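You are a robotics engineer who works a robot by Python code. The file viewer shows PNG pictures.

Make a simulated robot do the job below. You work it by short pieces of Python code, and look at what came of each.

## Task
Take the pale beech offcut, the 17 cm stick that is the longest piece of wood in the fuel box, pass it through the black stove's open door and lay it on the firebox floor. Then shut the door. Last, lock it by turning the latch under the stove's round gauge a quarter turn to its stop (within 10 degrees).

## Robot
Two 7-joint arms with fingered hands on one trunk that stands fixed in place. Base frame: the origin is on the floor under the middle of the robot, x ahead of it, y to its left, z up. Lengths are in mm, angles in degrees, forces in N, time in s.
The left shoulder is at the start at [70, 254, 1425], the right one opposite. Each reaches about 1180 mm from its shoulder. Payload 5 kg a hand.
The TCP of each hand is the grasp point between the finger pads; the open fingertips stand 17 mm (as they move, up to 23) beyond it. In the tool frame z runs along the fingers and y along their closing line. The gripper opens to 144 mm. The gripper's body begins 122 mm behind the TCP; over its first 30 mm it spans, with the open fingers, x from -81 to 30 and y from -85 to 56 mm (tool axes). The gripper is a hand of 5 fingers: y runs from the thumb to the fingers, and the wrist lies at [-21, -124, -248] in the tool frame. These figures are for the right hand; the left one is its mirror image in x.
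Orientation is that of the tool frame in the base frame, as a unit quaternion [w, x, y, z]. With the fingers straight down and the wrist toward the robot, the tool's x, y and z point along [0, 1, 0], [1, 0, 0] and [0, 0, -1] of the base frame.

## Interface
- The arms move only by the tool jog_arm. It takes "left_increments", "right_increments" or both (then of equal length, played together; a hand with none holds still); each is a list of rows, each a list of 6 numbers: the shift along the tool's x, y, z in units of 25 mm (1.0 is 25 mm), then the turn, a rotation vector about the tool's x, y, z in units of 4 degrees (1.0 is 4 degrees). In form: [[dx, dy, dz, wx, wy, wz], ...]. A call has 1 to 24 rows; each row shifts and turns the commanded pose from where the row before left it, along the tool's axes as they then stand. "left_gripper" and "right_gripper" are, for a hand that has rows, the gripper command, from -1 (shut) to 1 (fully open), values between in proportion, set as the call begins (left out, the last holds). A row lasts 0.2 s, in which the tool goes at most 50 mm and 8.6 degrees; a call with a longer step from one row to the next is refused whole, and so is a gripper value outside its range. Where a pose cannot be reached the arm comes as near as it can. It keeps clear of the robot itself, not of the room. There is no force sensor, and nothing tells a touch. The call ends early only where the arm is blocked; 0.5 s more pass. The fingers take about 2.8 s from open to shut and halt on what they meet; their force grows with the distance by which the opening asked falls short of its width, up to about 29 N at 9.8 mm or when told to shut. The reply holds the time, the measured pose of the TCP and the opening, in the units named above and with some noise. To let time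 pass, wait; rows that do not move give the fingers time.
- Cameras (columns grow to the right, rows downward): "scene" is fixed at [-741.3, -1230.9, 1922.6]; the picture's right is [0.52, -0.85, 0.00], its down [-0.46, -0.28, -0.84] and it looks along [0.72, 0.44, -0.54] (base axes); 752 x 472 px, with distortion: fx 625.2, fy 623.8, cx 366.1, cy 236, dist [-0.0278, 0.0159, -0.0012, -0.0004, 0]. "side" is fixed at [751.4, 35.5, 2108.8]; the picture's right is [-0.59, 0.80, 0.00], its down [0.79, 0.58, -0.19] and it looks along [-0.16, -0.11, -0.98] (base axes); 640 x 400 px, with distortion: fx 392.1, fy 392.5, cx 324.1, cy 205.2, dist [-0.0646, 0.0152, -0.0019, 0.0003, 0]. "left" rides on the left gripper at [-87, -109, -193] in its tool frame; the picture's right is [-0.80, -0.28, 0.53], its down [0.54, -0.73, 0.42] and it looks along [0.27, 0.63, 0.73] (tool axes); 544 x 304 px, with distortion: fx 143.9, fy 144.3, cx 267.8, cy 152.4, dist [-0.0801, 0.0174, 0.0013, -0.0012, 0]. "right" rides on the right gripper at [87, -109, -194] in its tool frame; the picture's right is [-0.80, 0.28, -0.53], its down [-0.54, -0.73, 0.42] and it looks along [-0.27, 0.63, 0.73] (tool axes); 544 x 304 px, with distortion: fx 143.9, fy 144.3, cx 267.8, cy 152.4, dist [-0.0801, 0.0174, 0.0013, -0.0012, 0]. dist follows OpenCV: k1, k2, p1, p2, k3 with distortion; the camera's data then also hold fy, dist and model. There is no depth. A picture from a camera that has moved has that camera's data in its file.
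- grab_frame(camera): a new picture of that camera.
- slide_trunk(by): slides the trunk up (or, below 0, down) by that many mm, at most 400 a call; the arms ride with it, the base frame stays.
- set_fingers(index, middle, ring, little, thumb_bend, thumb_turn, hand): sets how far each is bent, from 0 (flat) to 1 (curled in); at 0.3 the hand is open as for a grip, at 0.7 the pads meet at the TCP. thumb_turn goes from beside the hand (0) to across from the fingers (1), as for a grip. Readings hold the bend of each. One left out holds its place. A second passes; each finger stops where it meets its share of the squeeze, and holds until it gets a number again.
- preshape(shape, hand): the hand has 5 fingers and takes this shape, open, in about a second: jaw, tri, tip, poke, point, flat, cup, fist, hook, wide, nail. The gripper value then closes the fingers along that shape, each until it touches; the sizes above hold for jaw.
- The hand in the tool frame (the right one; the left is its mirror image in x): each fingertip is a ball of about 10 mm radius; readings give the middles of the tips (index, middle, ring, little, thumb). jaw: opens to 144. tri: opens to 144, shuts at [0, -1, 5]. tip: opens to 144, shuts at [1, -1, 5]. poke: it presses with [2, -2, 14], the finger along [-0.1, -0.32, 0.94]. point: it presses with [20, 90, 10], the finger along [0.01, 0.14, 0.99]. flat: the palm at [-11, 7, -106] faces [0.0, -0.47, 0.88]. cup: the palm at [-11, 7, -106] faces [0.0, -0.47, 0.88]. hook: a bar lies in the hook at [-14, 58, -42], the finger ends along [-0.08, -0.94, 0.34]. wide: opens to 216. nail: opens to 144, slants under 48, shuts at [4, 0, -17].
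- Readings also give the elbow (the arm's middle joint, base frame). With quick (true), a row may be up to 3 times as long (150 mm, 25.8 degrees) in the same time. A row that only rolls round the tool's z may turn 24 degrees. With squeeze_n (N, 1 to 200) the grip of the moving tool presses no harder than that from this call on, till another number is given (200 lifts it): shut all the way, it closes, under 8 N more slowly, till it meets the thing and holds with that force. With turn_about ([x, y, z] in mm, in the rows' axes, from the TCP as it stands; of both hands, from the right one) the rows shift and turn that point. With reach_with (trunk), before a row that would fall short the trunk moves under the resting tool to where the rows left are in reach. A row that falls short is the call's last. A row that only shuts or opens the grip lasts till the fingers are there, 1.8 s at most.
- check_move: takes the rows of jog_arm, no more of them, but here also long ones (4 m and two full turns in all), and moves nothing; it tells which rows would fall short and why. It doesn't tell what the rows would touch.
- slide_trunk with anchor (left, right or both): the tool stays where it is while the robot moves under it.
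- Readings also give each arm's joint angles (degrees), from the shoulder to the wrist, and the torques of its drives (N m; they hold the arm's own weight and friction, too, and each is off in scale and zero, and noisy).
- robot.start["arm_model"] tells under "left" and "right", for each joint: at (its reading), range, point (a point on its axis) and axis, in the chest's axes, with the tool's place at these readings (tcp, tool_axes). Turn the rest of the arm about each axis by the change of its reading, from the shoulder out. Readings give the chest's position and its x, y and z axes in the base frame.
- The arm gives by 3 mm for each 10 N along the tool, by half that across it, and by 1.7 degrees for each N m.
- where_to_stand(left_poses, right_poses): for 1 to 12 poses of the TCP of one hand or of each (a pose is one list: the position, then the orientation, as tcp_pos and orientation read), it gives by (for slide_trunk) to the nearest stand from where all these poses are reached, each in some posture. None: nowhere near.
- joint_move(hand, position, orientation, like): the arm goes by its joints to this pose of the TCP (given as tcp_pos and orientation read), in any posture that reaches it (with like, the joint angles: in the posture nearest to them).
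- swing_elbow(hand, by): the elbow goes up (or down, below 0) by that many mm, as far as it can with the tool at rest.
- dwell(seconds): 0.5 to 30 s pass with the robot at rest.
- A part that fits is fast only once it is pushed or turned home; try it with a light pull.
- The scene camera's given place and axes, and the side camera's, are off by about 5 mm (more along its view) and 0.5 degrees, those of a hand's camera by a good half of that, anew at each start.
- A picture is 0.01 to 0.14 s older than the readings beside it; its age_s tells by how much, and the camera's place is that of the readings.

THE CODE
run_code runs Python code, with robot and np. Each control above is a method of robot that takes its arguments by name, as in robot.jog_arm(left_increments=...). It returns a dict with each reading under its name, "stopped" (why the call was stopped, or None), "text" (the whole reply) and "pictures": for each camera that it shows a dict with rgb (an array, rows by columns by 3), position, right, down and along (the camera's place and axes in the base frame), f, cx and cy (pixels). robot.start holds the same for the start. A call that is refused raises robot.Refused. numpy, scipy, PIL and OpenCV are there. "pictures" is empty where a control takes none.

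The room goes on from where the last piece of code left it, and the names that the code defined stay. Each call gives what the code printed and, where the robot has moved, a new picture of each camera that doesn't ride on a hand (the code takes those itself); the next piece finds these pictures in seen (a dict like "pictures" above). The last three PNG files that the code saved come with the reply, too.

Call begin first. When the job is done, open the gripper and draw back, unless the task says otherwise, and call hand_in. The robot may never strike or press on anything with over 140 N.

Request:
begin()

```text
The code runs in /workdir/runs/start0.
time_s: 0.0
left_tcp_pos: [774.6, 279.8, 1152.3]
left_orientation: [0.0, 0.707, 0.707, -0.001]
left_gripper_width: 143.6
left_shape: jaw
left_bend: [0.3, 0.3, 0.3, 0.3, 0.3, 0.97]
left_fingertips: [[-9.0, 81.1, 4.1], [16.5, 81.4, 6.3], [39.9, 82.3, 0.3], [60.8, 79.8, -25.9], [-0.4, -82.4, 3.4]]
left_joint angles: [36.9, 21.0, -10.8, 109.7, 21.3, -104.3, 17.1]
left_joint torques: [39.98, 15.35, 6.82, 12.71, -0.33, 2.25, -0.1]
left_elbow: [360.7, 417.8, 1095.3]
right_tcp_pos: [582.3, -378.2, 1125.6]
right_orientation: [0.0, 0.707, 0.707, -0.001]
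right_gripper_width: 143.8
right_shape: jaw
right_bend: [0.3, 0.3, 0.3, 0.3, 0.3, 0.97]
right_fingertips: [[9.0, 81.0, 4.5], [-16.4, 82.4, 6.3], [-39.2, 83.3, -0.1], [-61.0, 80.1, -26.4], [0.0, -83.5, 2.9]]
right_joint angles: [11.2, 49.3, 0.5, 134.8, 43.5, -96.1, 32.2]
right_joint torques: [19.45, 20.82, 14.35, 7.86, -1.51, 1.52, -0.09]
right_elbow: [164.8, -610.5, 1132.8]
trunk travel left (down, up): [-522.0, 418.0]
chest position: [5.4, -1.3, 1423.9]
chest axes: [[1.0, 0.0, -0.0048], [0.0, 1.0, 0.0008], [0.0048, -0.0008, 1.0]]
at 0 s; pictures: scene, side
```

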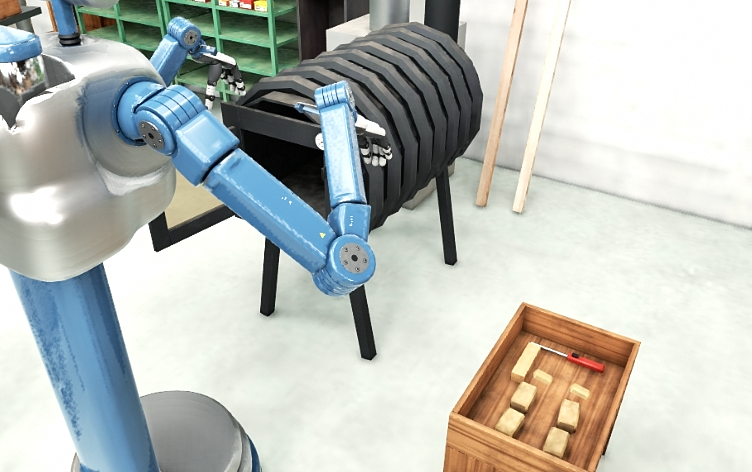

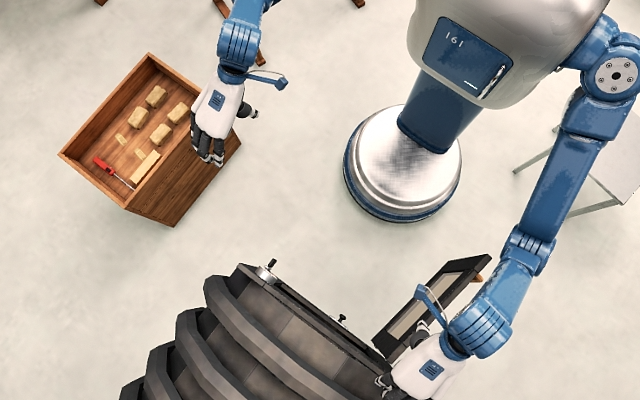

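```python
import numpy as np, cv2
from PIL import Image
print(robot.start.keys())
print(robot.start['arm_model'])
P=robot.start['pictures']
for k,v in P.items():
    print(k,{a:b for a,b in v.items() if a!='rgb'})
def save(p,name,scale=2,crop=None):
    im=Image.fromarray(np.asarray(p['rgb']).astype(np.uint8))
    if crop: im=im.crop(crop)
    im=im.resize((int(im.width*scale),int(im.height*scale)),Image.LANCZOS)
    im.save(name)
L=robot.grab_frame(camera='left'); R=robot.grab_frame(camera='right')
print(L.keys(), L['text'])
save(L['pictures']['left'],'l.png');save(R['pictures']['right'],'r.png');save(P['scene'],'s.png')
```

```text
dict_keys(['stopped', 'text', 'time_s', 'left_tcp_pos', 'left_orientation', 'left_gripper_width', 'left_shape', 'left_bend', 'left_fingertips', 'left_joint angles', 'left_joint torques', 'left_elbow', 'right_tcp_pos', 'right_orientation', 'right_gripper_width', 'right_shape', 'right_bend', 'right_fingertips', 'right_joint angles', 'right_joint torques', 'right_elbow', 'trunk travel left (down, up)', 'chest position', 'chest axes', 'pictures', 'arm_model'])
{'left': {'at': [36.94, 21.05, -10.76, 109.74, 21.29, -104.34, 17.13], 'range': [[-66.0, 170.0], [-23.0, 147.0], [-147.0, 147.0], [2.0, 144.0], [-164.0, 164.0], [-115.0, 115.0], [-172.0, 172.0]], 'point': [[63.2, 172.8, 0.6], [63.2, 254.9, 0.5], [142.4, 305.2, -103.9], [356.3, 416.5, -328.4], [465.5, 387.0, -241.5], [637.0, 303.4, -18.2], [670.5, 303.3, -61.8]], 'axis': [[0.0, -1.0, 0.0008], [0.7964, 0.0005, 0.6048], [-0.5645, -0.3585, 0.7435], [0.0647, -0.9172, -0.3931], [-0.584, 0.2847, -0.7602], [-0.2336, -0.9558, -0.1785], [-0.6085, 0.0005, 0.7935]], 'slides': [False, False, False, False, False, False, False], 'tcp': [763.4, 281.9, -265.3], 'tool_axes': [[-0.0001, 1.0, -0.0008], [1.0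, 0.0001, 0.0084], [0.0084, -0.0008, -1.0]]}, 'right': {'at': [11.18, 49.3, 0.51, 134.84, 43.54, -96.1, 32.23], 'range': [[-66.0, 170.0], [-23.0, 147.0], [-147.0, 147.0], [2.0, 144.0], [-164.0, 164.0], [-115.0, 115.0], [-172.0, 172.0]], 'point': [[63.2, -170.5, 0.9], [63.2, -252.6, 1.0], [81.4, -359.1, -88.7], [158.2, -607.8, -290.6], [269.0, -553.5, -219.1], [446.0, -397.5, -44.2], [479.5, -397.5, -87.8]], 'axis': [[0.0, -1.0, 0.0008], [-0.9801, -0.0002, -0.1985], [0.1294, -0.7587, -0.6384], [-0.1592, -0.6514, 0.7418], [0.6027, 0.531, 0.5956], [0.4233, -0.8455, 0.3255], [0.6086, -0.0008, -0.7935]], 'slides': [False, False, False, False, False, False, False], 'tcp': [572.4, -376.4, -291.3], 'tool_axes': [[-0.0001, 1.0, -0.0011], [1.0, 0.0001, 0.0085], [0.0085, -0.0011, -1.0]]}}
scene {'position': array([ -741.3, -1230.9,  1922.6]), 'right': array([ 0.5241, -0.8516,  0.    ]), 'down': array([-0.4596, -0.2829, -0.8419]), 'along': array([ 0.717 ,  0.4413, -0.5397]), 'f': 625.2, 'cx': 366.1, 'cy': 236.0, 'fy': 623.8, 'dist': array([-0.0278,  0.0159, -0.0012, -0.0004,  0.    ]), 'model': 'radial', 'age_s': 0.042}
right {'position': array([ 474. , -290.5, 1320.3]), 'right': array([ 0.2828, -0.7976,  0.5327]), 'down': array([-0.7268, -0.5407, -0.4236]), 'along': array([ 0.6259, -0.2674, -0.7326]), 'f': 143.9, 'cx': 267.8, 'cy': 152.4, 'fy': 144.3, 'dist': array([-0.0801,  0.0174,  0.0013, -0.0012,  0.    ]), 'model': 'radial', 'age_s': 0.016}
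left {'position': array([ 663.5,  192.2, 1344.3]), 'right': array([-0.2848, -0.7957, -0.5346]), 'down': array([-0.7253,  0.5435, -0.4225]), 'along': array([ 0.6267,  0.2674, -0.7319]), 'f': 143.9, 'cx': 267.8, 'cy': 152.4, 'fy': 144.3, 'dist': array([-0.0801,  0.0174,  0.0013, -0.0012,  0.    ]), 'model': 'radial', 'age_s': 0.045}
side {'position': array([ 751.4,   35.5, 2108.8]), 'right': array([-0.594 ,  0.8045,  0.    ]), 'down': array([ 0.7893,  0.5827, -0.1935]), 'along': array([-0.1556, -0.1149, -0.9811]), 'f': 392.1, 'cx': 324.1, 'cy': 205.2, 'fy': 392.5, 'dist': array([-0.0646,  0.0152, -0.0019,  0.0003,  0.    ]), 'model': 'radial', 'age_s': 0.046}
dict_keys(['stopped', 'text', 'taken', 'pictures']) taken
at 0 s; pictures: l.png, r.png, s.png
```

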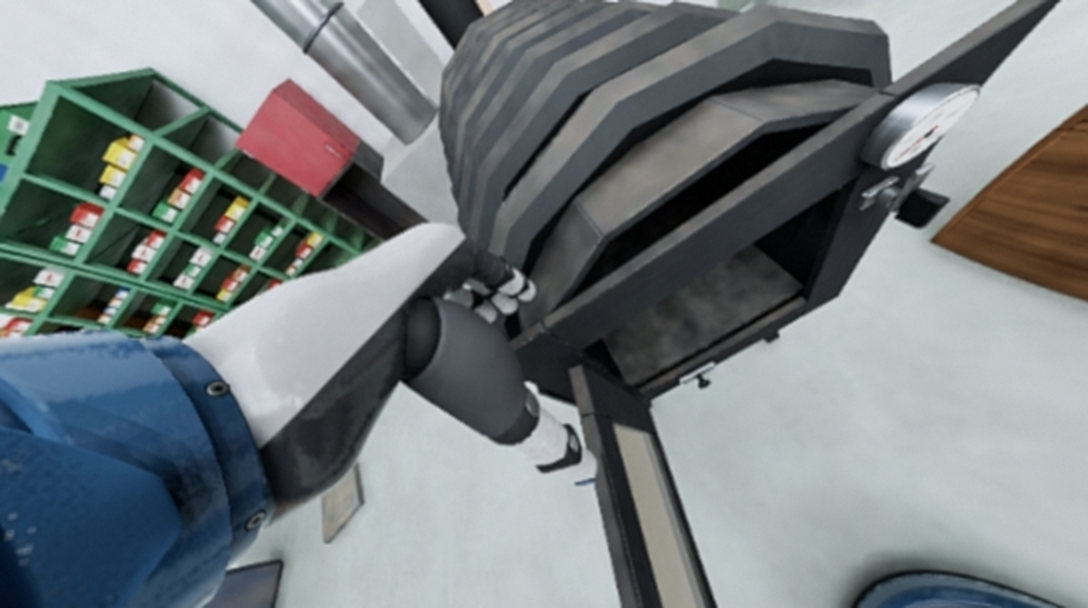

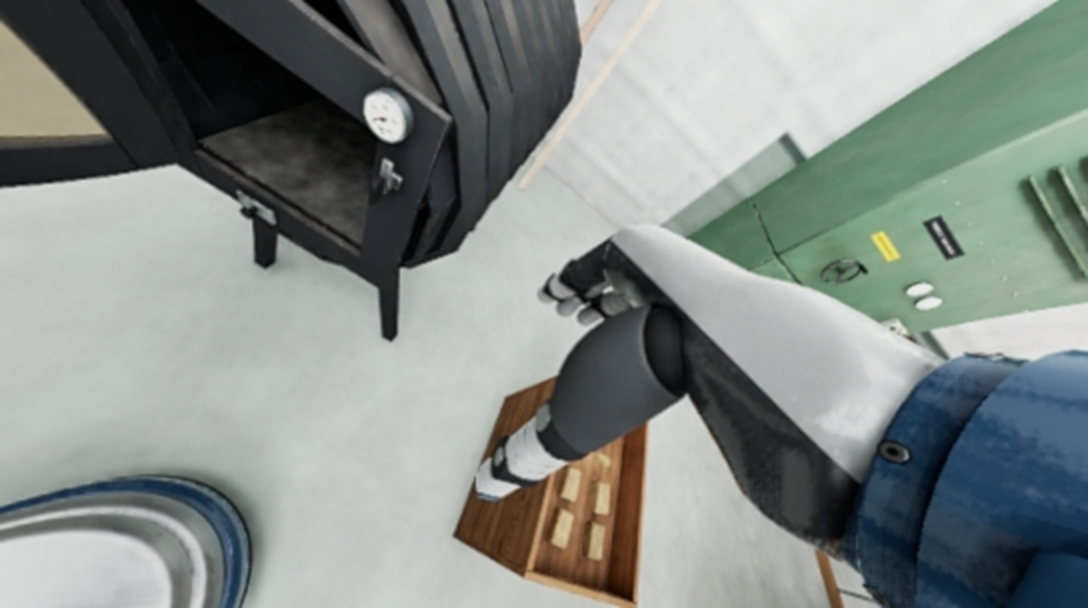

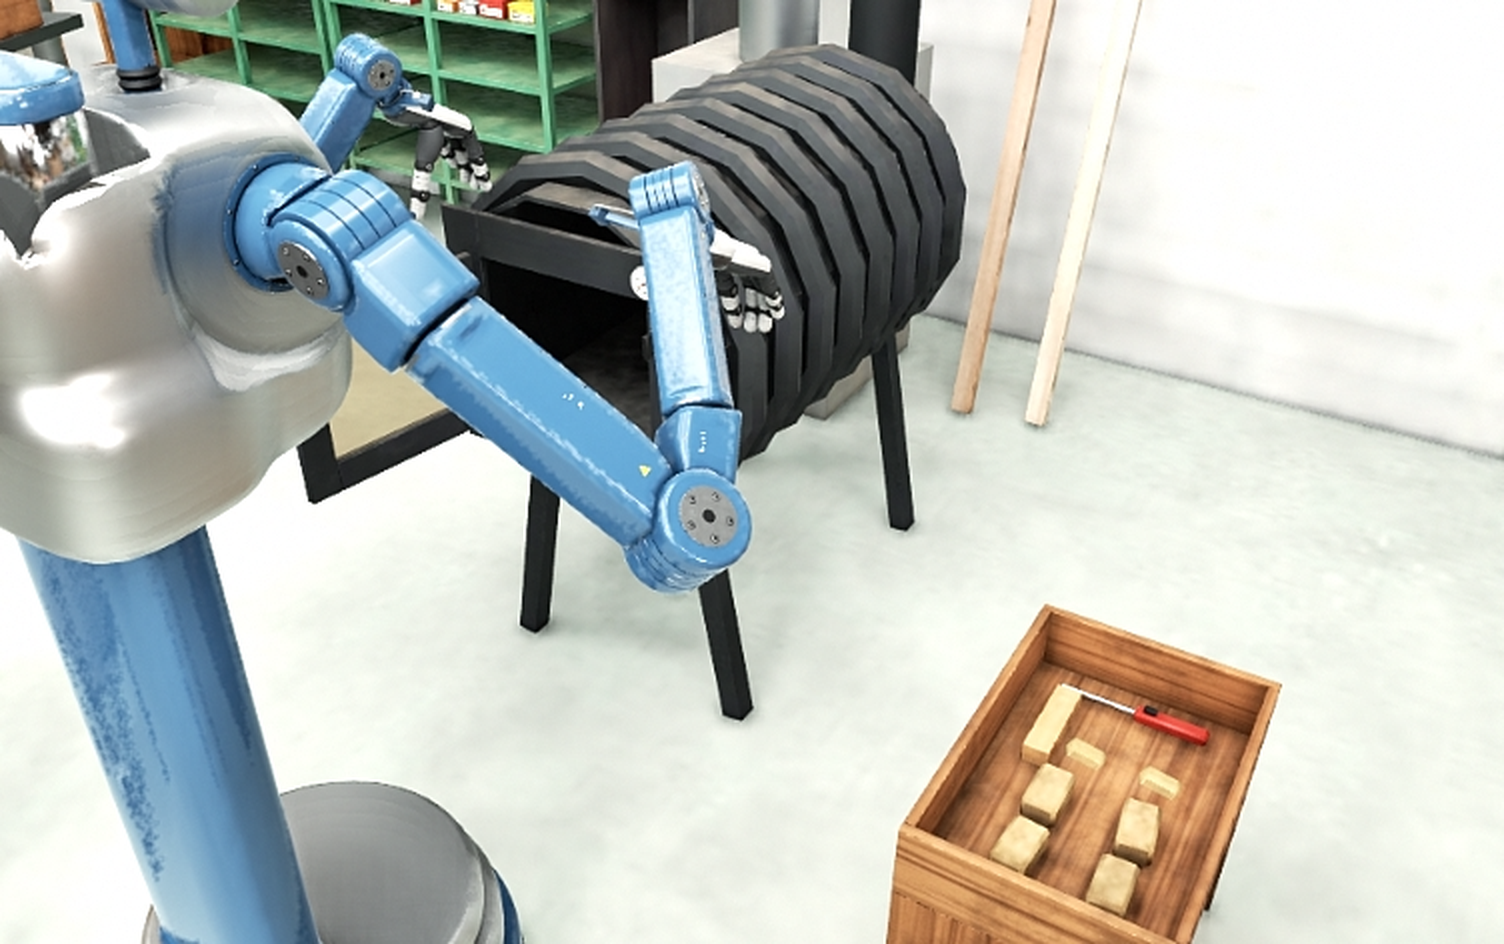

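```python
from scipy.spatial.transform import Rotation as Rot
def ray(p,u,v):
    K=np.array([[p['f'],0,p['cx']],[0,p.get('fy',p['f']),p['cy']],[0,0,1.]])
    pt=cv2.undistortPointsIter(np.array([[[u,v]]],float),K,np.array(p['dist'],float),None,None,(cv2.TERM_CRITERIA_COUNT|cv2.TERM_CRITERIA_EPS,100,1e-9))[0,0]
    d=pt[0]*np.array(p['right'])+pt[1]*np.array(p['down'])+np.array(p['along'])
    return np.array(p['position'],float),d/np.linalg.norm(d)
def proj(p,X):
    X=np.atleast_2d(np.array(X,float))-np.array(p['position'])
    c=np.stack([X@p['right'],X@p['down'],X@p['along']],1)
    K=np.array([[p['f'],0,p['cx']],[0,p.get('fy',p['f']),p['cy']],[0,0,1.]])
    return cv2.projectPoints(c,np.zeros(3),np.zeros(3),K,np.array(p['dist'],float))[0][:,0]
def tri(*obs):
    A=np.zeros((3,3));b=np.zeros(3);rs=[]
    for p,u,v in obs:
        o,d=ray(p,u,v);M=np.eye(3)-np.outer(d,d);A+=M;b+=M@o;rs.append((o,M))
    X=np.linalg.solve(A,b)
    return X.round(1),[round(float(np.linalg.norm(M@(X-o))),1) for o,M in rs]
def onplane(p,u,v,axis,val):
    o,d=ray(p,u,v);return (o+d*(val-o[axis])/d[axis]).round(1)
from PIL import ImageDraw
def zoom(p,name,crop,scale,step=10,gamma=1.0,pts=None,grid=True):
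    a=np.asarray(p['rgb']).astype(float)
    a=(255*(a/255)**gamma).astype(np.uint8)
    im=Image.fromarray(a).crop(crop);im=im.resize((int(im.width*scale),int(im.height*scale)),Image.BICUBIC)
    d=ImageDraw.Draw(im)
    if grid:
      for x in range((crop[0]//step+1)*step,crop[2],step):
        X=(x-crop[0]+.5)*scale;d.line([(X,0),(X,8)],fill=(255,0,0));d.text((X+2,8),str(x),fill=(255,0,0))
        for y in range((crop[1]//step+1)*step,crop[3],step):
            Y=(y-crop[1]+.5)*scale;d.ellipse([X-1,Y-1,X+1,Y+1],fill=(0,255,255))
      for y in range((crop[1]//step+1)*step,crop[3],step):
        Y=(y-crop[1]+.5)*scale;d.line([(0,Y),(8,Y)],fill=(255,0,0));d.text((10,Y-5),str(y),fill=(255,0,0))
    if pts is not None:
        for u,v in proj(p,pts):
            X=(u-crop[0]+.5)*scale;Y=(v-crop[1]+.5)*scale
            d.ellipse([X-3,Y-3,X+3,Y+3],outline=(255,0,255))
    im.save(name)
P0={k:dict(v) for k,v in P.items()}
zoom(P['scene'],'a.png',(440,290,650,472),5)
zoom(P['side'],'b.png',(50,40,250,235),5)
zoom(P['side'],'c.png',(220,235,510,400),4,gamma=.7)
```

```text
at 0 s; pictures: a.png, b.png, c.png
```

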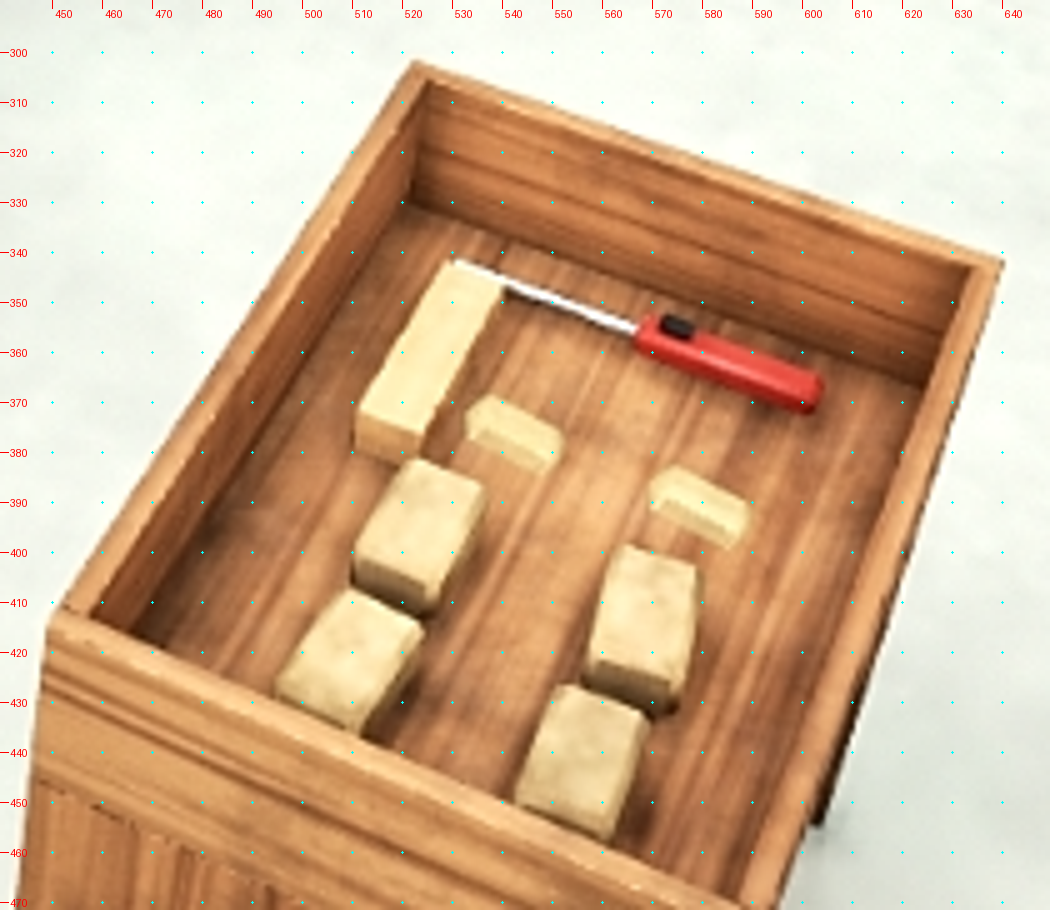

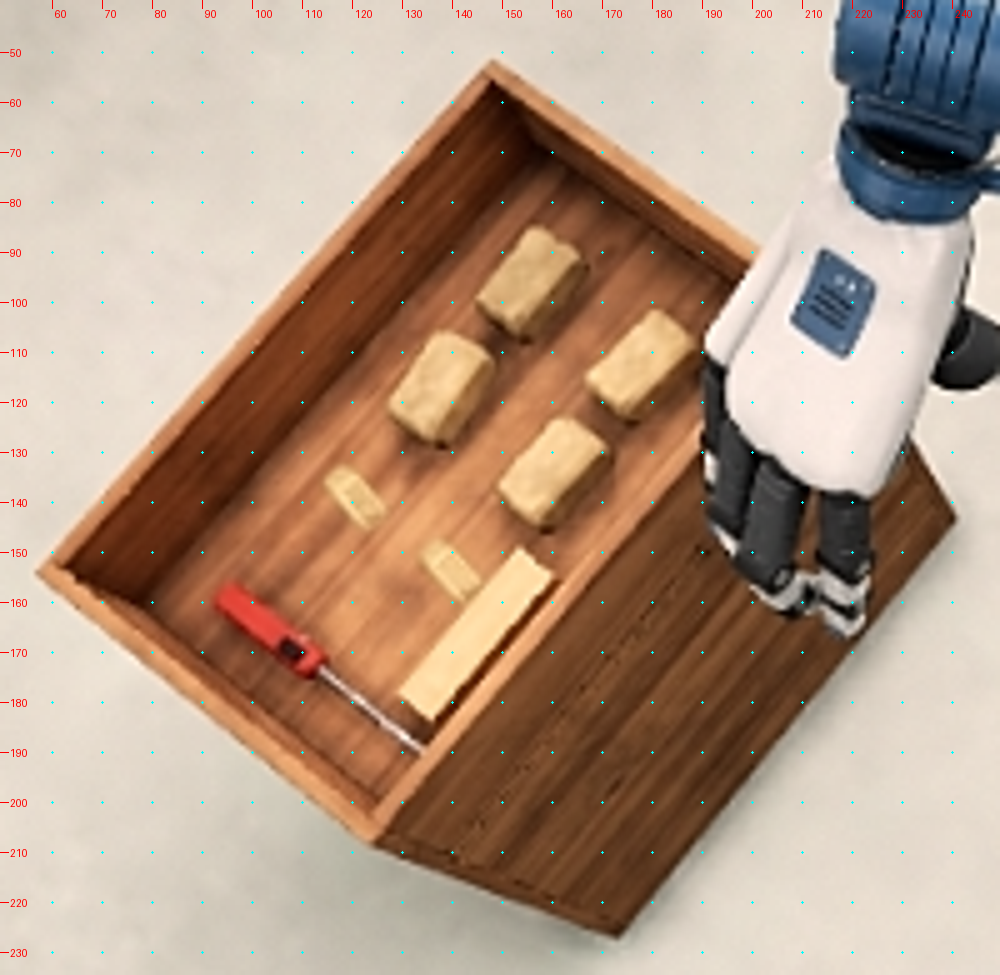

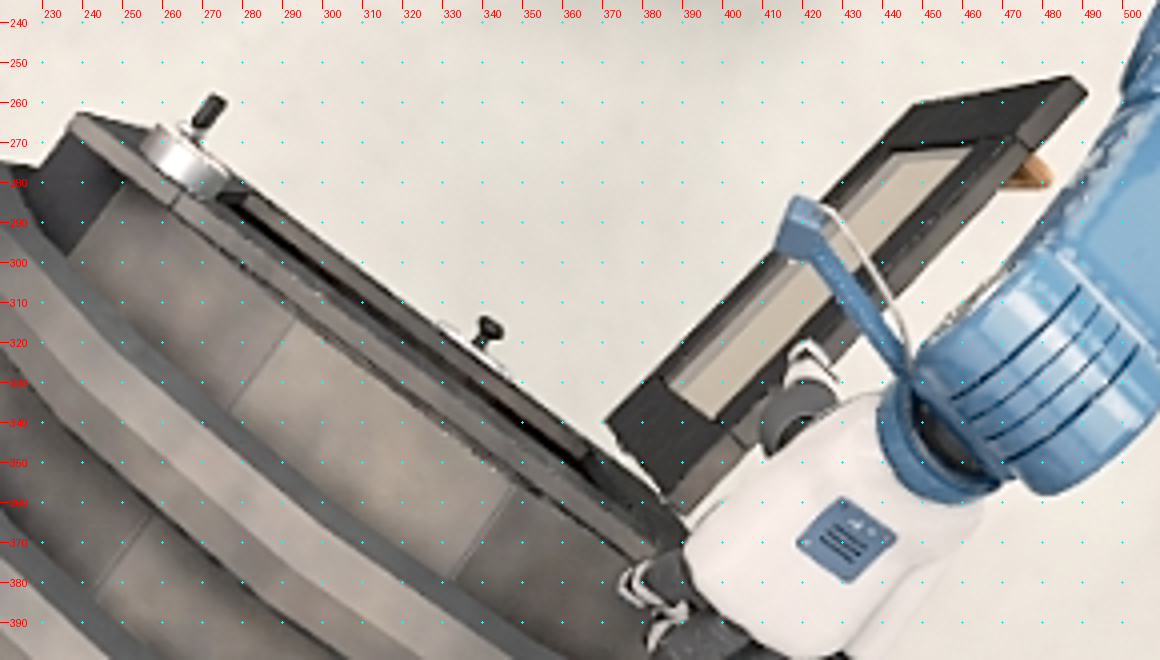

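```python
S,D=P0['scene'],P0['side']
print('A',tri((S,522.5,301.5),(D,124,208.5)))
print('B',tri((S,640.5,342),(D,57,154)))
for a,b in [((529.5,342),(136,183.5)),((540.5,347.5),(129.5,178)),((511,372),(160.5,154.5)),((524.5,376),(153.5,149))]:
    print(tri((S,*a),(D,*b)))
print('lighter',tri((S,575,354.5),(D,108,169.5)))
print('small',tri((S,542.5,374.5),(D,139.5,153.5)),tri((S,580,389),(D,120.5,139)))
print('blocks',tri((S,523.5,393),(D,159.5,133.5)),tri((S,568,412),(D,137.5,116)))
L0=L['pictures']['left'];R0=R['pictures']['right']
zoom(L0,'a.png',(240,0,544,304),4,gamma=.6)
zoom(R0,'b.png',(0,0,260,190),5,gamma=.6)
zoom(S,'c.png',(140,70,400,370),4,gamma=.6)
```

```text
A (array([1004.4, -799.3,  551.7]), [0.4, 0.4])
B (array([ 1005.1, -1198.2,   550.5]), [1.1, 1.1])
(array([ 902.3, -871.6,  475.6]), [0.2, 0.2])
(array([ 900.7, -912.5,  472.1]), [1.6, 1.6])
(array([ 737.2, -869.6,  474.7]), [2.0, 2.0])
(array([ 737.8, -912.2,  477.7]), [0.1, 0.1])
lighter (array([  930.8, -1020.9,   468.5]), [0.7, 0.7])
small (array([ 790.5, -957.2,  463.2]), [1.3, 1.3]) (array([  792.1, -1077.5,   460.5]), [0.2, 0.2])
blocks (array([ 666.5, -935.9,  479.5]), [1.8, 1.8]) (array([  663.6, -1075.3,   478.2]), [1.3, 1.3])
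at 0 s; pictures: a.png, b.png, c.png
```

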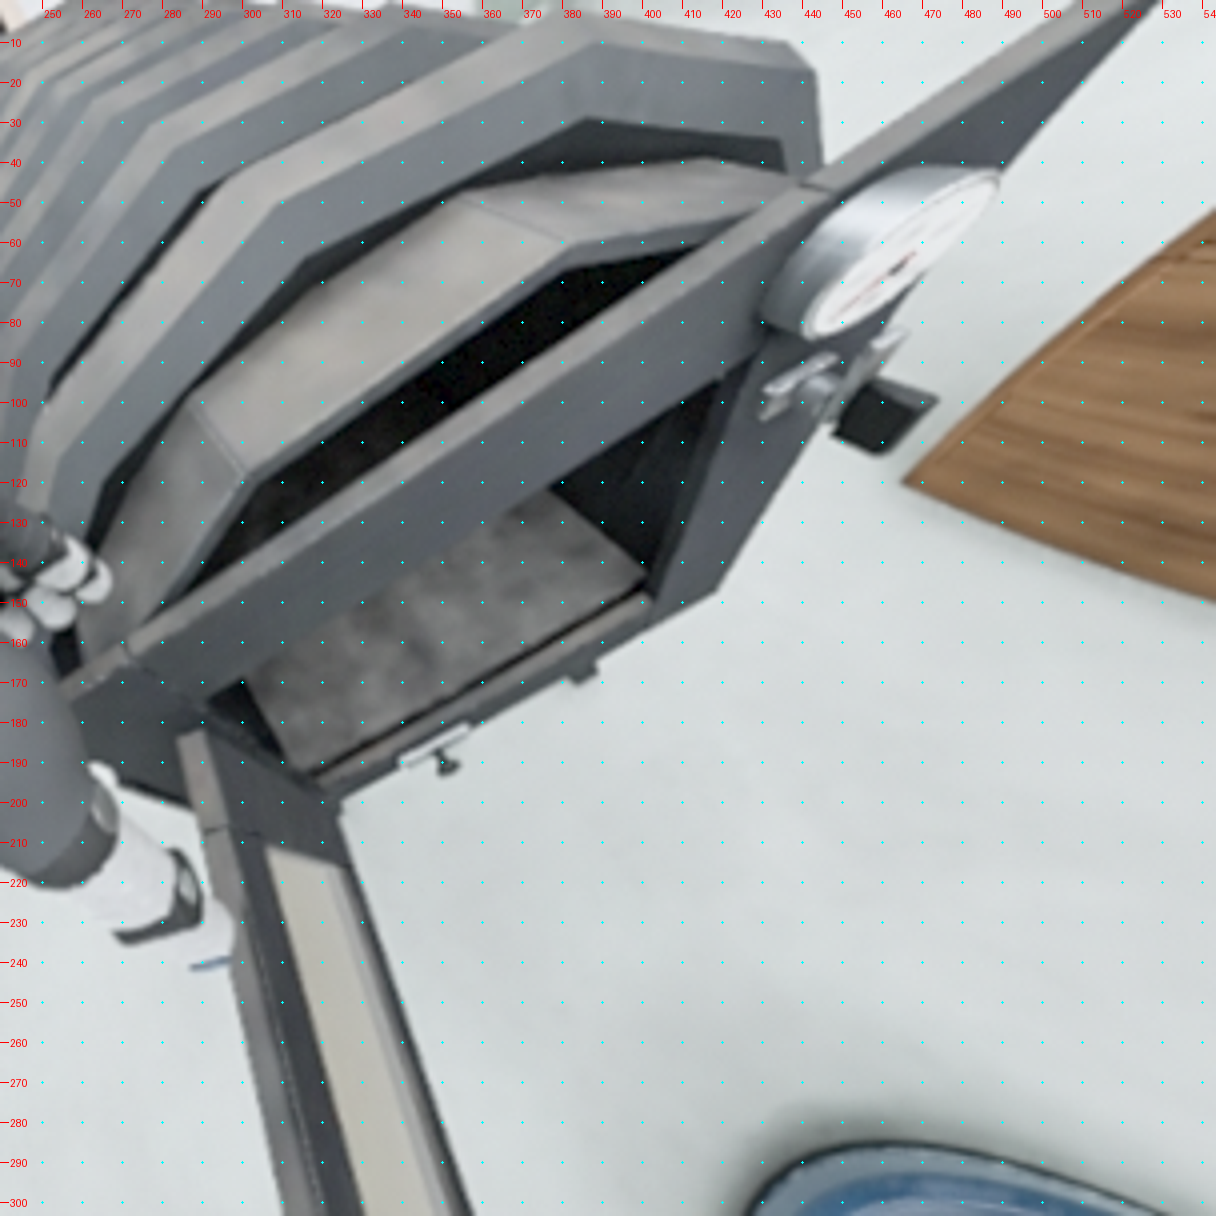

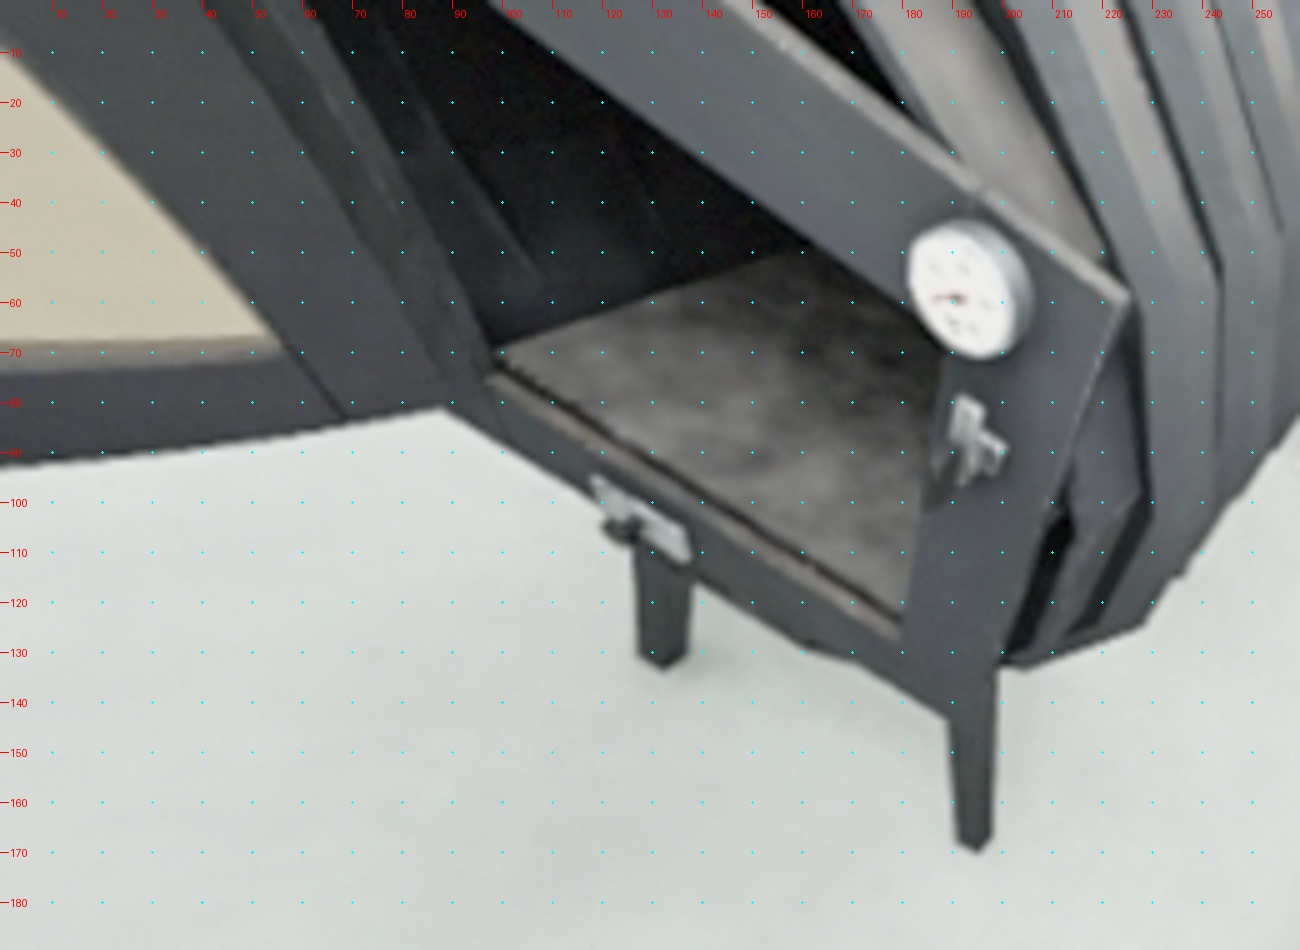

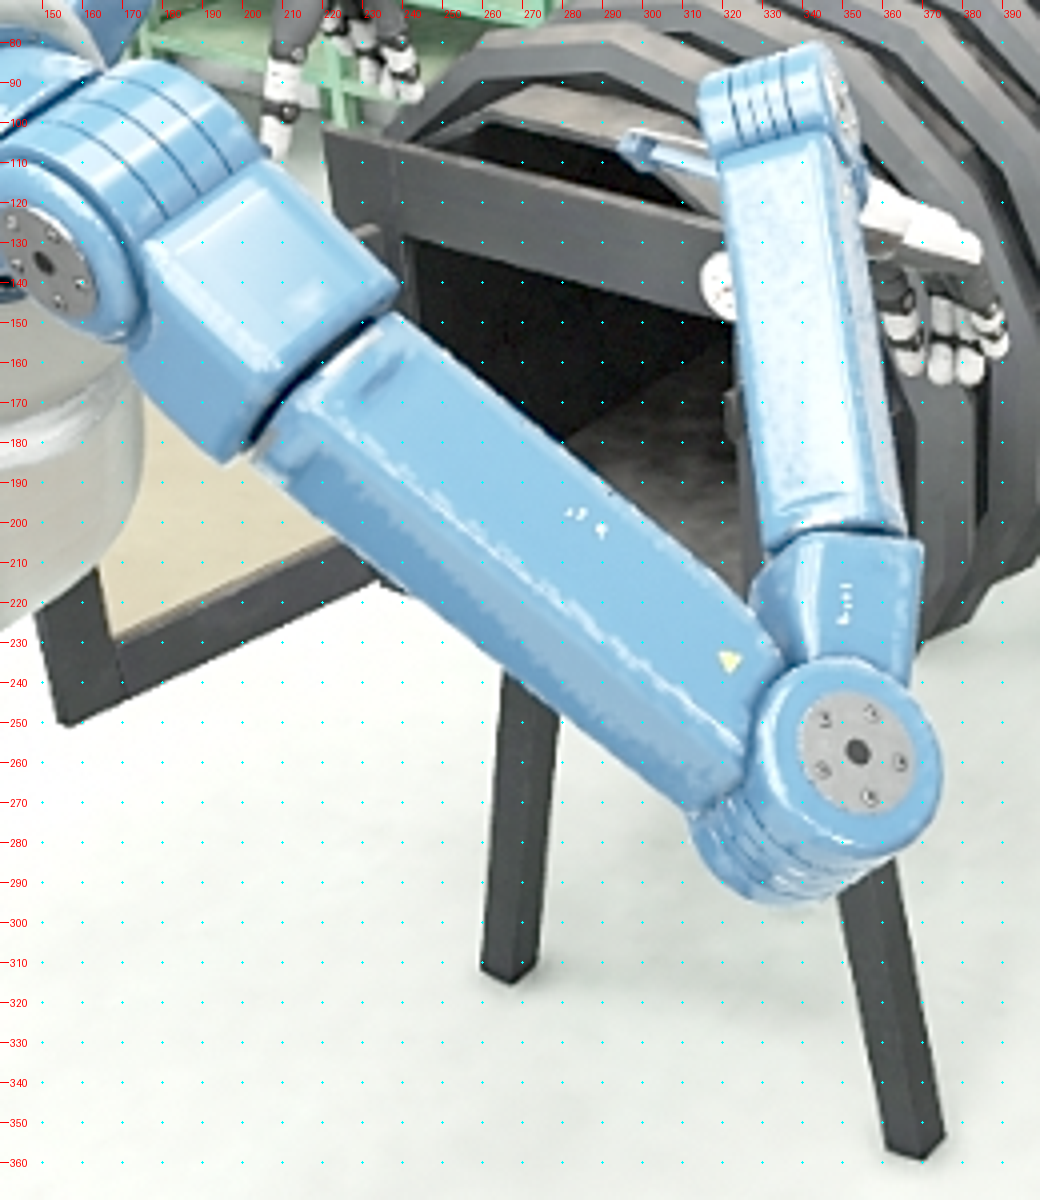

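```python
print('gauge face',tri((L0,465,64.5),(R0,191,58.5)))
print('plate top right corner(front)',tri((R0,224,60),(D,239,263)))
print('seam top',tri((L0,447,47),(R0,194,40),(D,264,283.5)))
print('seam top left',tri((L0,272,163),(S,236,106)))
print('open bottom right',tri((L0,402.5,149.5),(R0,179.5,127.5)))
print('open bottom left',tri((L0,318,198),(R0,96.5,76)))
print('open top left',tri((L0,290,175),(S,243.5,129)))
print('floor front right',tri((L0,401,143),(R0,180,122.5)))
print('floor front left',tri((L0,314,192.5),(R0,100.5,69.5)))
print('air knob',tri((L0,351.5,191.5),(R0,123.5,105.5),(D,342,316.5)))
print('latch handle end',tri((L0,467,107),(R0,186,97),(D,273.5,260)))
print('door free bottom inner',tri((S,157,251),(D,448,260.5)))
print('door hinge bottom',tri((S,234,215),(D,371,340),(R0,88,81)))
for z in (900,950,1000):
    print(z,onplane(D,487,253.5,2,z),onplane(D,491.5,257.5,2,z),onplane(D,385,359,2,z))
print('door top hinge',tri((L0,290,182),(D,385,358)))
```

```text
gauge face (array([ 814.1,  -97.7, 1062.9]), [2.7, 2.7])
plate top right corner(front) (array([ 841.8, -167.5, 1098.3]), [1.4, 1.4])
seam top (array([ 842.2,  -84.1, 1095.9]), [2.9, 5.4, 3.2])
seam top left (array([ 829.4,  278.3, 1112. ]), [2.8, 2.8])
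open bottom right (array([841.1, -83.3, 699. ]), [6.0, 6.0])
open bottom left (array([841.9, 291.9, 688.7]), [3.0, 3.0])
open top left (array([ 840.8,  274.8, 1017.7]), [4.3, 4.3])
floor front right (array([850. , -81. , 731.3]), [10.7, 10.7])
floor front left (array([865.1, 292.9, 709.2]), [2.6, 2.6])
air knob (array([809.7, 159.2, 654.1]), [3.3, 4.2, 1.4])
latch handle end (array([ 785.3, -120.1,  959.4]), [1.3, 3.2, 2.6])
door free bottom inner (array([424.2, 351.1, 691.4]), [0.6, 0.6])
door hinge bottom (array([805.3, 305.6, 664.3]), [23.3, 18.8, 6.8])
900 [382.5 391.6 900. ] [384.7 409.8 900. ] [825.1 313.2 900. ]
950 [397.8 376.9 950. ] [399.8 394.3 950. ] [822.1 301.8 950. ]
1000 [ 413.1  362.2 1000. ] [ 415.   378.8 1000. ] [ 819.   290.3 1000. ]
door top hinge (array([ 815.2,  282.1, 1028.2]), [0.2, 0.2])
at 0 s; pictures: none, as the robot has not moved
```

```python
st=dict(robot.start)
def upd(r):
    global st
    for k,v in r.items():
        if k!='pictures': st[k]=v
    if r.get('stopped'): print('STOPPED:',r['stopped'])
    return r
def q2R(q): return Rot.from_quat([q[1],q[2],q[3],q[0]]).as_matrix()
def R2q(Rm):
    x,y,z,w=Rot.from_matrix(Rm).as_quat();return [float(w),float(x),float(y),float(z)]
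def pose(h): return np.array(st[h+'_tcp_pos'],float),q2R(st[h+'_orientation'])
def rv(ax,deg):
    a={'x':[1,0,0],'y':[0,1,0],'z':[0,0,1]}[ax] if isinstance(ax,str) else np.array(ax)/np.linalg.norm(ax)
    return Rot.from_rotvec(np.radians(deg)*np.array(a,float)).as_matrix()
def mkrows(p0,R0,wps,mm=30,deg=6):
    rows=[];p,Rm=np.array(p0,float),R0
    for p1,R1 in wps:
        p1=np.array(p1,float)
        w=Rot.from_matrix(Rm.T@R1).as_rotvec()
        n=max(1,int(np.ceil(max(np.linalg.norm(p1-p)/mm,np.degrees(np.linalg.norm(w))/deg))))
        dp=(p1-p)/n;dR=Rot.from_rotvec(w/n).as_matrix()
        for i in range(n):
            rows.append([float(x) for x in list(Rm.T@dp/25)+list(np.degrees(w/n)/4)])
            Rm=Rm@dR
        p=p1
    return rows
def show(h):
    p,Rm=pose(h)
    print(h,'t',st['time_s'],'p',p,'y',Rm[:,1].round(3),'z',Rm[:,2].round(3),'w',st[h+'_gripper_width'],'q',st[h+'_joint angles'],'elb',st[h+'_elbow'],'chest',st['chest position'][2])
def go(h,wps,mm=30,deg=6,grip=None,**kw):
    p,Rm=pose(h)
    rows=mkrows(p,Rm,wps,mm,deg)
    for i in range(0,len(rows),24):
        a={h+'_increments':rows[i:i+24]}
        if grip is not None: a[h+'_gripper']=grip
        r=upd(robot.jog_arm(**a,**kw))
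        if r.get('stopped'): print(r['text'][:600]);break
    p,Rm=pose(h)
    print('err',(p-np.array(wps[-1][0])).round(1),np.degrees(Rot.from_matrix(Rm@wps[-1][1].T).as_rotvec()).round(1))
    show(h);return r
def chk(h,wps,mm=200,deg=30):
    p,Rm=pose(h)
    r=robot.check_move(**{h+'_increments':mkrows(p,Rm,wps,mm,deg)});print(r['text']);return r
def cam(c): return robot.grab_frame(camera=c)['pictures'][c]
Rdown=np.array([[0,1,0],[1,0,0],[0,0,-1.]])
Rg0=rv('z',-90)@Rdown
print(Rg0.round(2))
for tilt in (0,10,15,20,25,30,40):
  for lean in (-10,0,10):
    Rg=rv('x',-lean)@rv('y',-tilt)@Rg0
    w=np.array([835,-891,462])+Rg@[-21,-124,-248]
    r=robot.where_to_stand(right_poses=[[835,-891,462]+R2q(Rg)])
    print(tilt,lean,w.round(),round(np.linalg.norm(w-[70,-254,903])),r['text'])
for z in (700,800): print(onplane(D,640,130,2,z),onplane(D,590,170,2,z),onplane(D,625,205,2,z))
print(onplane(D,513,172,2,0),onplane(D,565,218,2,0))
save(D,'a.png',2)
```

```text
[[ 1.  0.  0.]
 [ 0. -1.  0.]
 [ 0.  0. -1.]]
0 -10 [ 814. -812.  728.] 946 by: None
0 0 [ 814. -767.  710.] 924 by: None
0 10 [ 814. -726.  685.] 908 by: None
10 -10 [ 771. -811.  720.] 914 by: None
10 0 [ 771. -767.  703.] 892 by: None
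10 10 [ 771. -727.  677.] 875 by: None
15 -10 [ 751. -810.  714.] 899 by: None
15 0 [ 751. -767.  696.] 877 by: None
15 10 [ 751. -728.  671.] 861 by: None
20 -10 [ 730. -808.  706.] 884 by: None
20 0 [ 730. -767.  688.] 864 by: None
20 10 [ 730. -730.  663.] 849 by: -500.0
25 -10 [ 711. -806.  696.] 871 by: None
25 0 [ 711. -767.  678.] 851 by: -500.0
25 10 [ 711. -731.  653.] 838 by: -500.0
30 -10 [ 693. -804.  685.] 859 by: None
30 0 [ 693. -767.  666.] 841 by: -500.0
30 10 [ 693. -733.  642.] 828 by: -500.0
40 -10 [ 660. -800.  657.] 840 by: -500.0
40 0 [ 660. -767.  638.] 825 by: -500.0
40 10 [ 660. -738.  614.] 816 by: -500.0
[-457.6  698.4  700. ] [-187.   609.8  700. ] [-148.7  788.7  700. ]
[-371.8  651.3  800. ] [-120.4  569.1  800. ] [-84.8 735.3 800. ]
[-370.7  535.1    0. ] [-320.6  912.6    0. ]
at 0 s; pictures: scene, side, a.png
```

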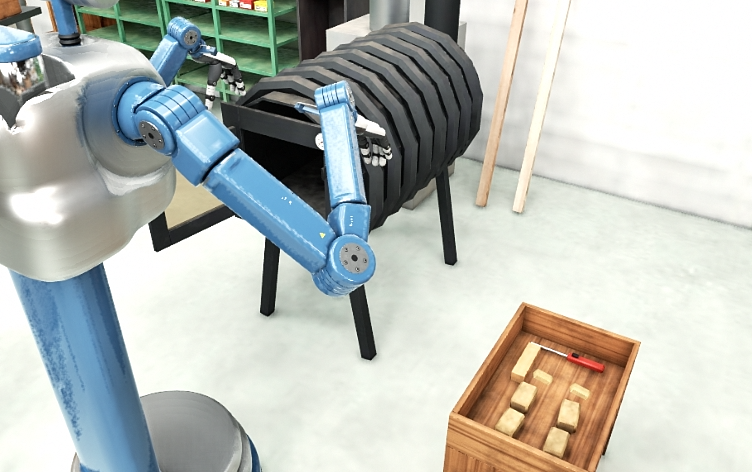

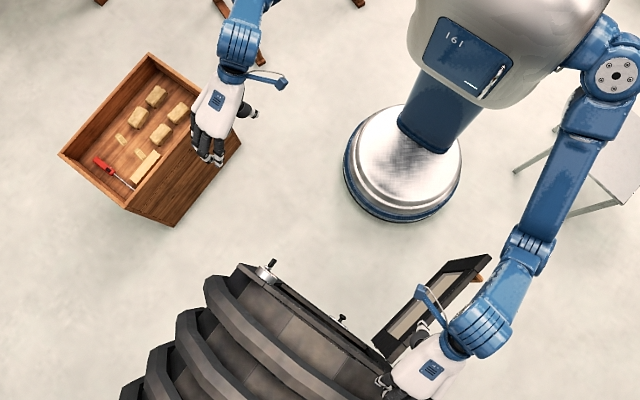

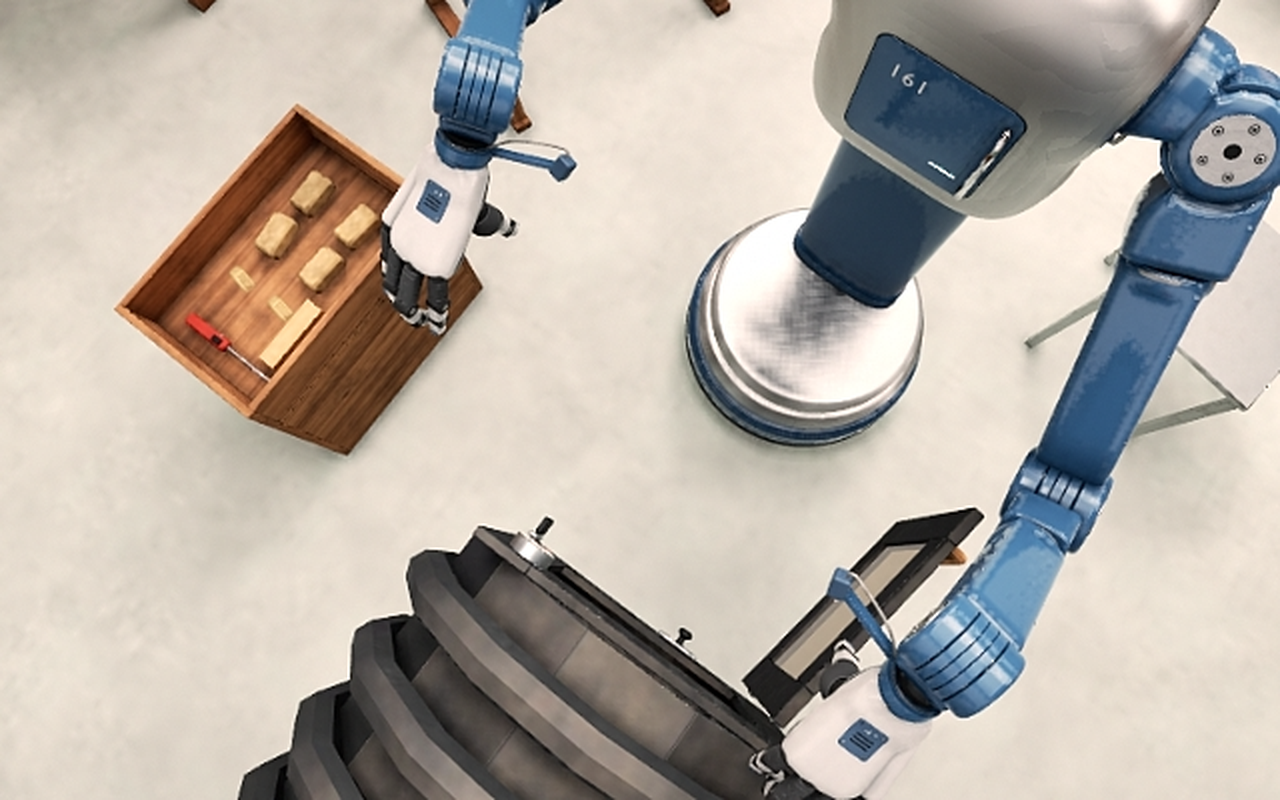

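```python
pl,Rl=pose('left')
wps=[([720,330,1280],Rl),([600,700,1300],rv('z',0)@Rl)]
chk('left',wps)
```

```text
every row is in reach
left fingertips at the last pose, as now bent (base frame): [[679.0, 692.0, 1296.0], [680.0, 717.0, 1295.0], [681.0, 740.0, 1301.0], [678.0, 762.0, 1327.0], [515.0, 701.0, 1298.0]]
at 0 s; pictures: scene, side
```

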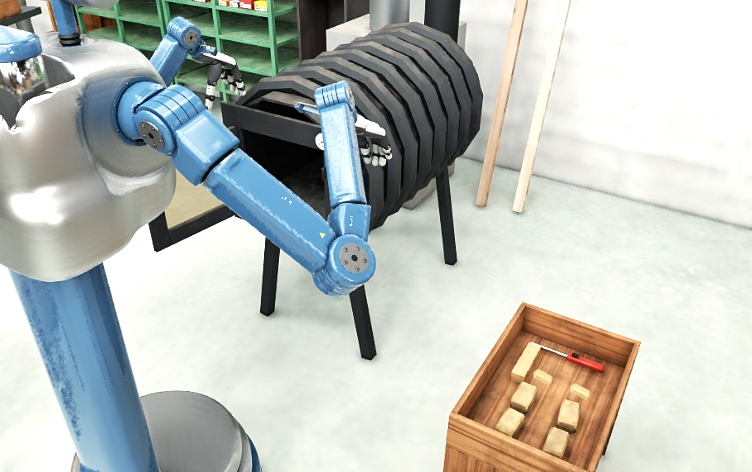

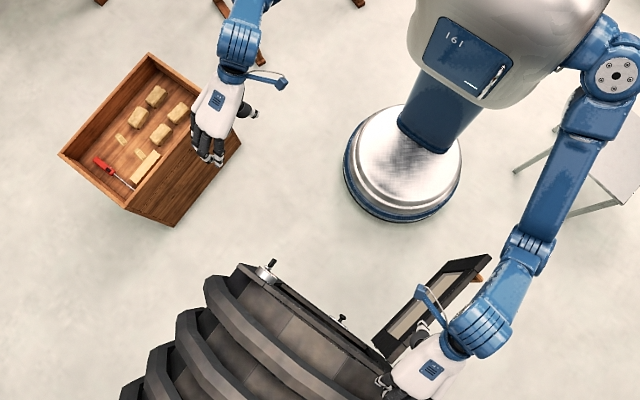

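```python
go('left',wps)
L1=cam('left');save(L1,'l.png',2.5)
```

```text
err [-1.5  3.3  2.6] [ 0.1 -0.1  0. ]
left t 4.8 p [ 598.5  703.3 1302.6] y [1. 0. 0.] z [ 0.  0. -1.] w 143.7 q [11.2, 69.5, 26.6, 100.7, 71.8, -92.5, 1.1] elb [130.9, 699.9, 1284.9] chest 1424.7
at 5 s; pictures: scene, side, l.png
```

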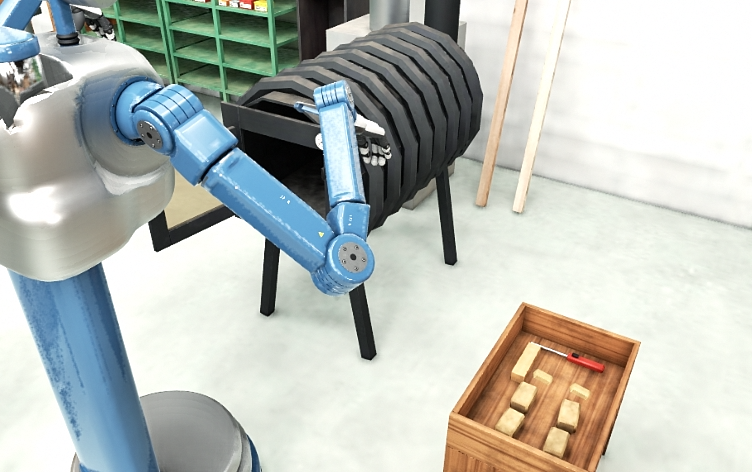

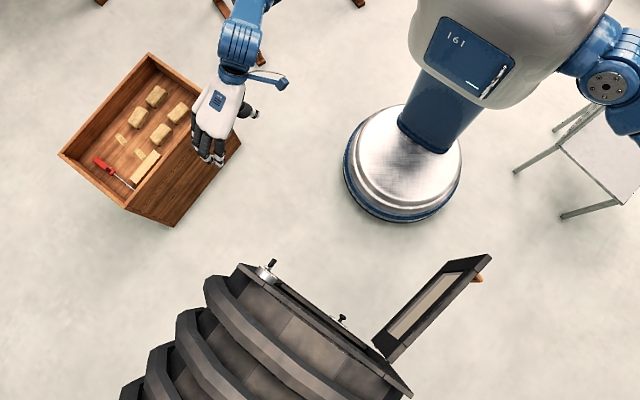

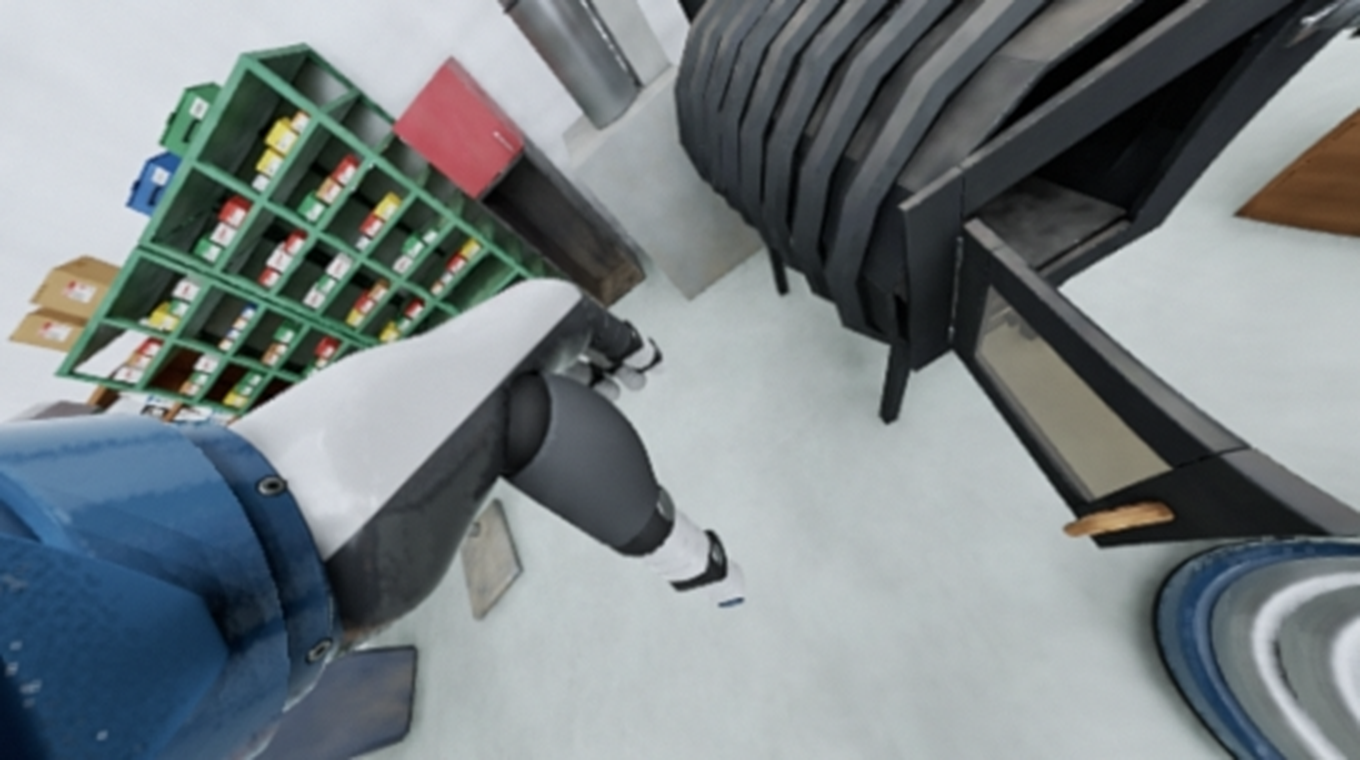

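```python
r=upd(robot.slide_trunk(by=-250));show('right');show('left')
Rv=rv('y',-40)@Rdown
go('right',[([660,-260,900],Rv)])
R1=cam('right');save(R1,'r.png',2.5)
```

```text
right t 8.5 p [ 582.4 -376.1  876.1] y [ 1.    -0.    -0.001] z [-0.001 -0.001 -1.   ] w 143.8 q [11.5, 49.2, 0.2, 134.5, 43.5, -96.1, 32.2] elb [165.7, -607.9, 884.0] chest 1174.0
left t 8.5 p [ 599.2  702.3 1051.7] y [ 1.    -0.    -0.001] z [-0.001 -0.001 -1.   ] w 143.7 q [11.7, 69.6, 26.1, 100.5, 71.7, -92.6, 1.1] elb [130.4, 698.0, 1034.0] chest 1174.0
err [-1.1 -2.4  1.3] [-0.2  0.1 -0.1]
right t 11.0 p [ 658.9 -262.4  901.3] y [0.767 0.001 0.642] z [ 0.642 -0.004 -0.767] w 143.6 q [0.5, 32.9, -10.9, 140.8, -4.0, -62.0, 36.1] elb [108.4, -502.6, 779.2] chest 1173.9
at 11 s; pictures: scene, side, r.png
```

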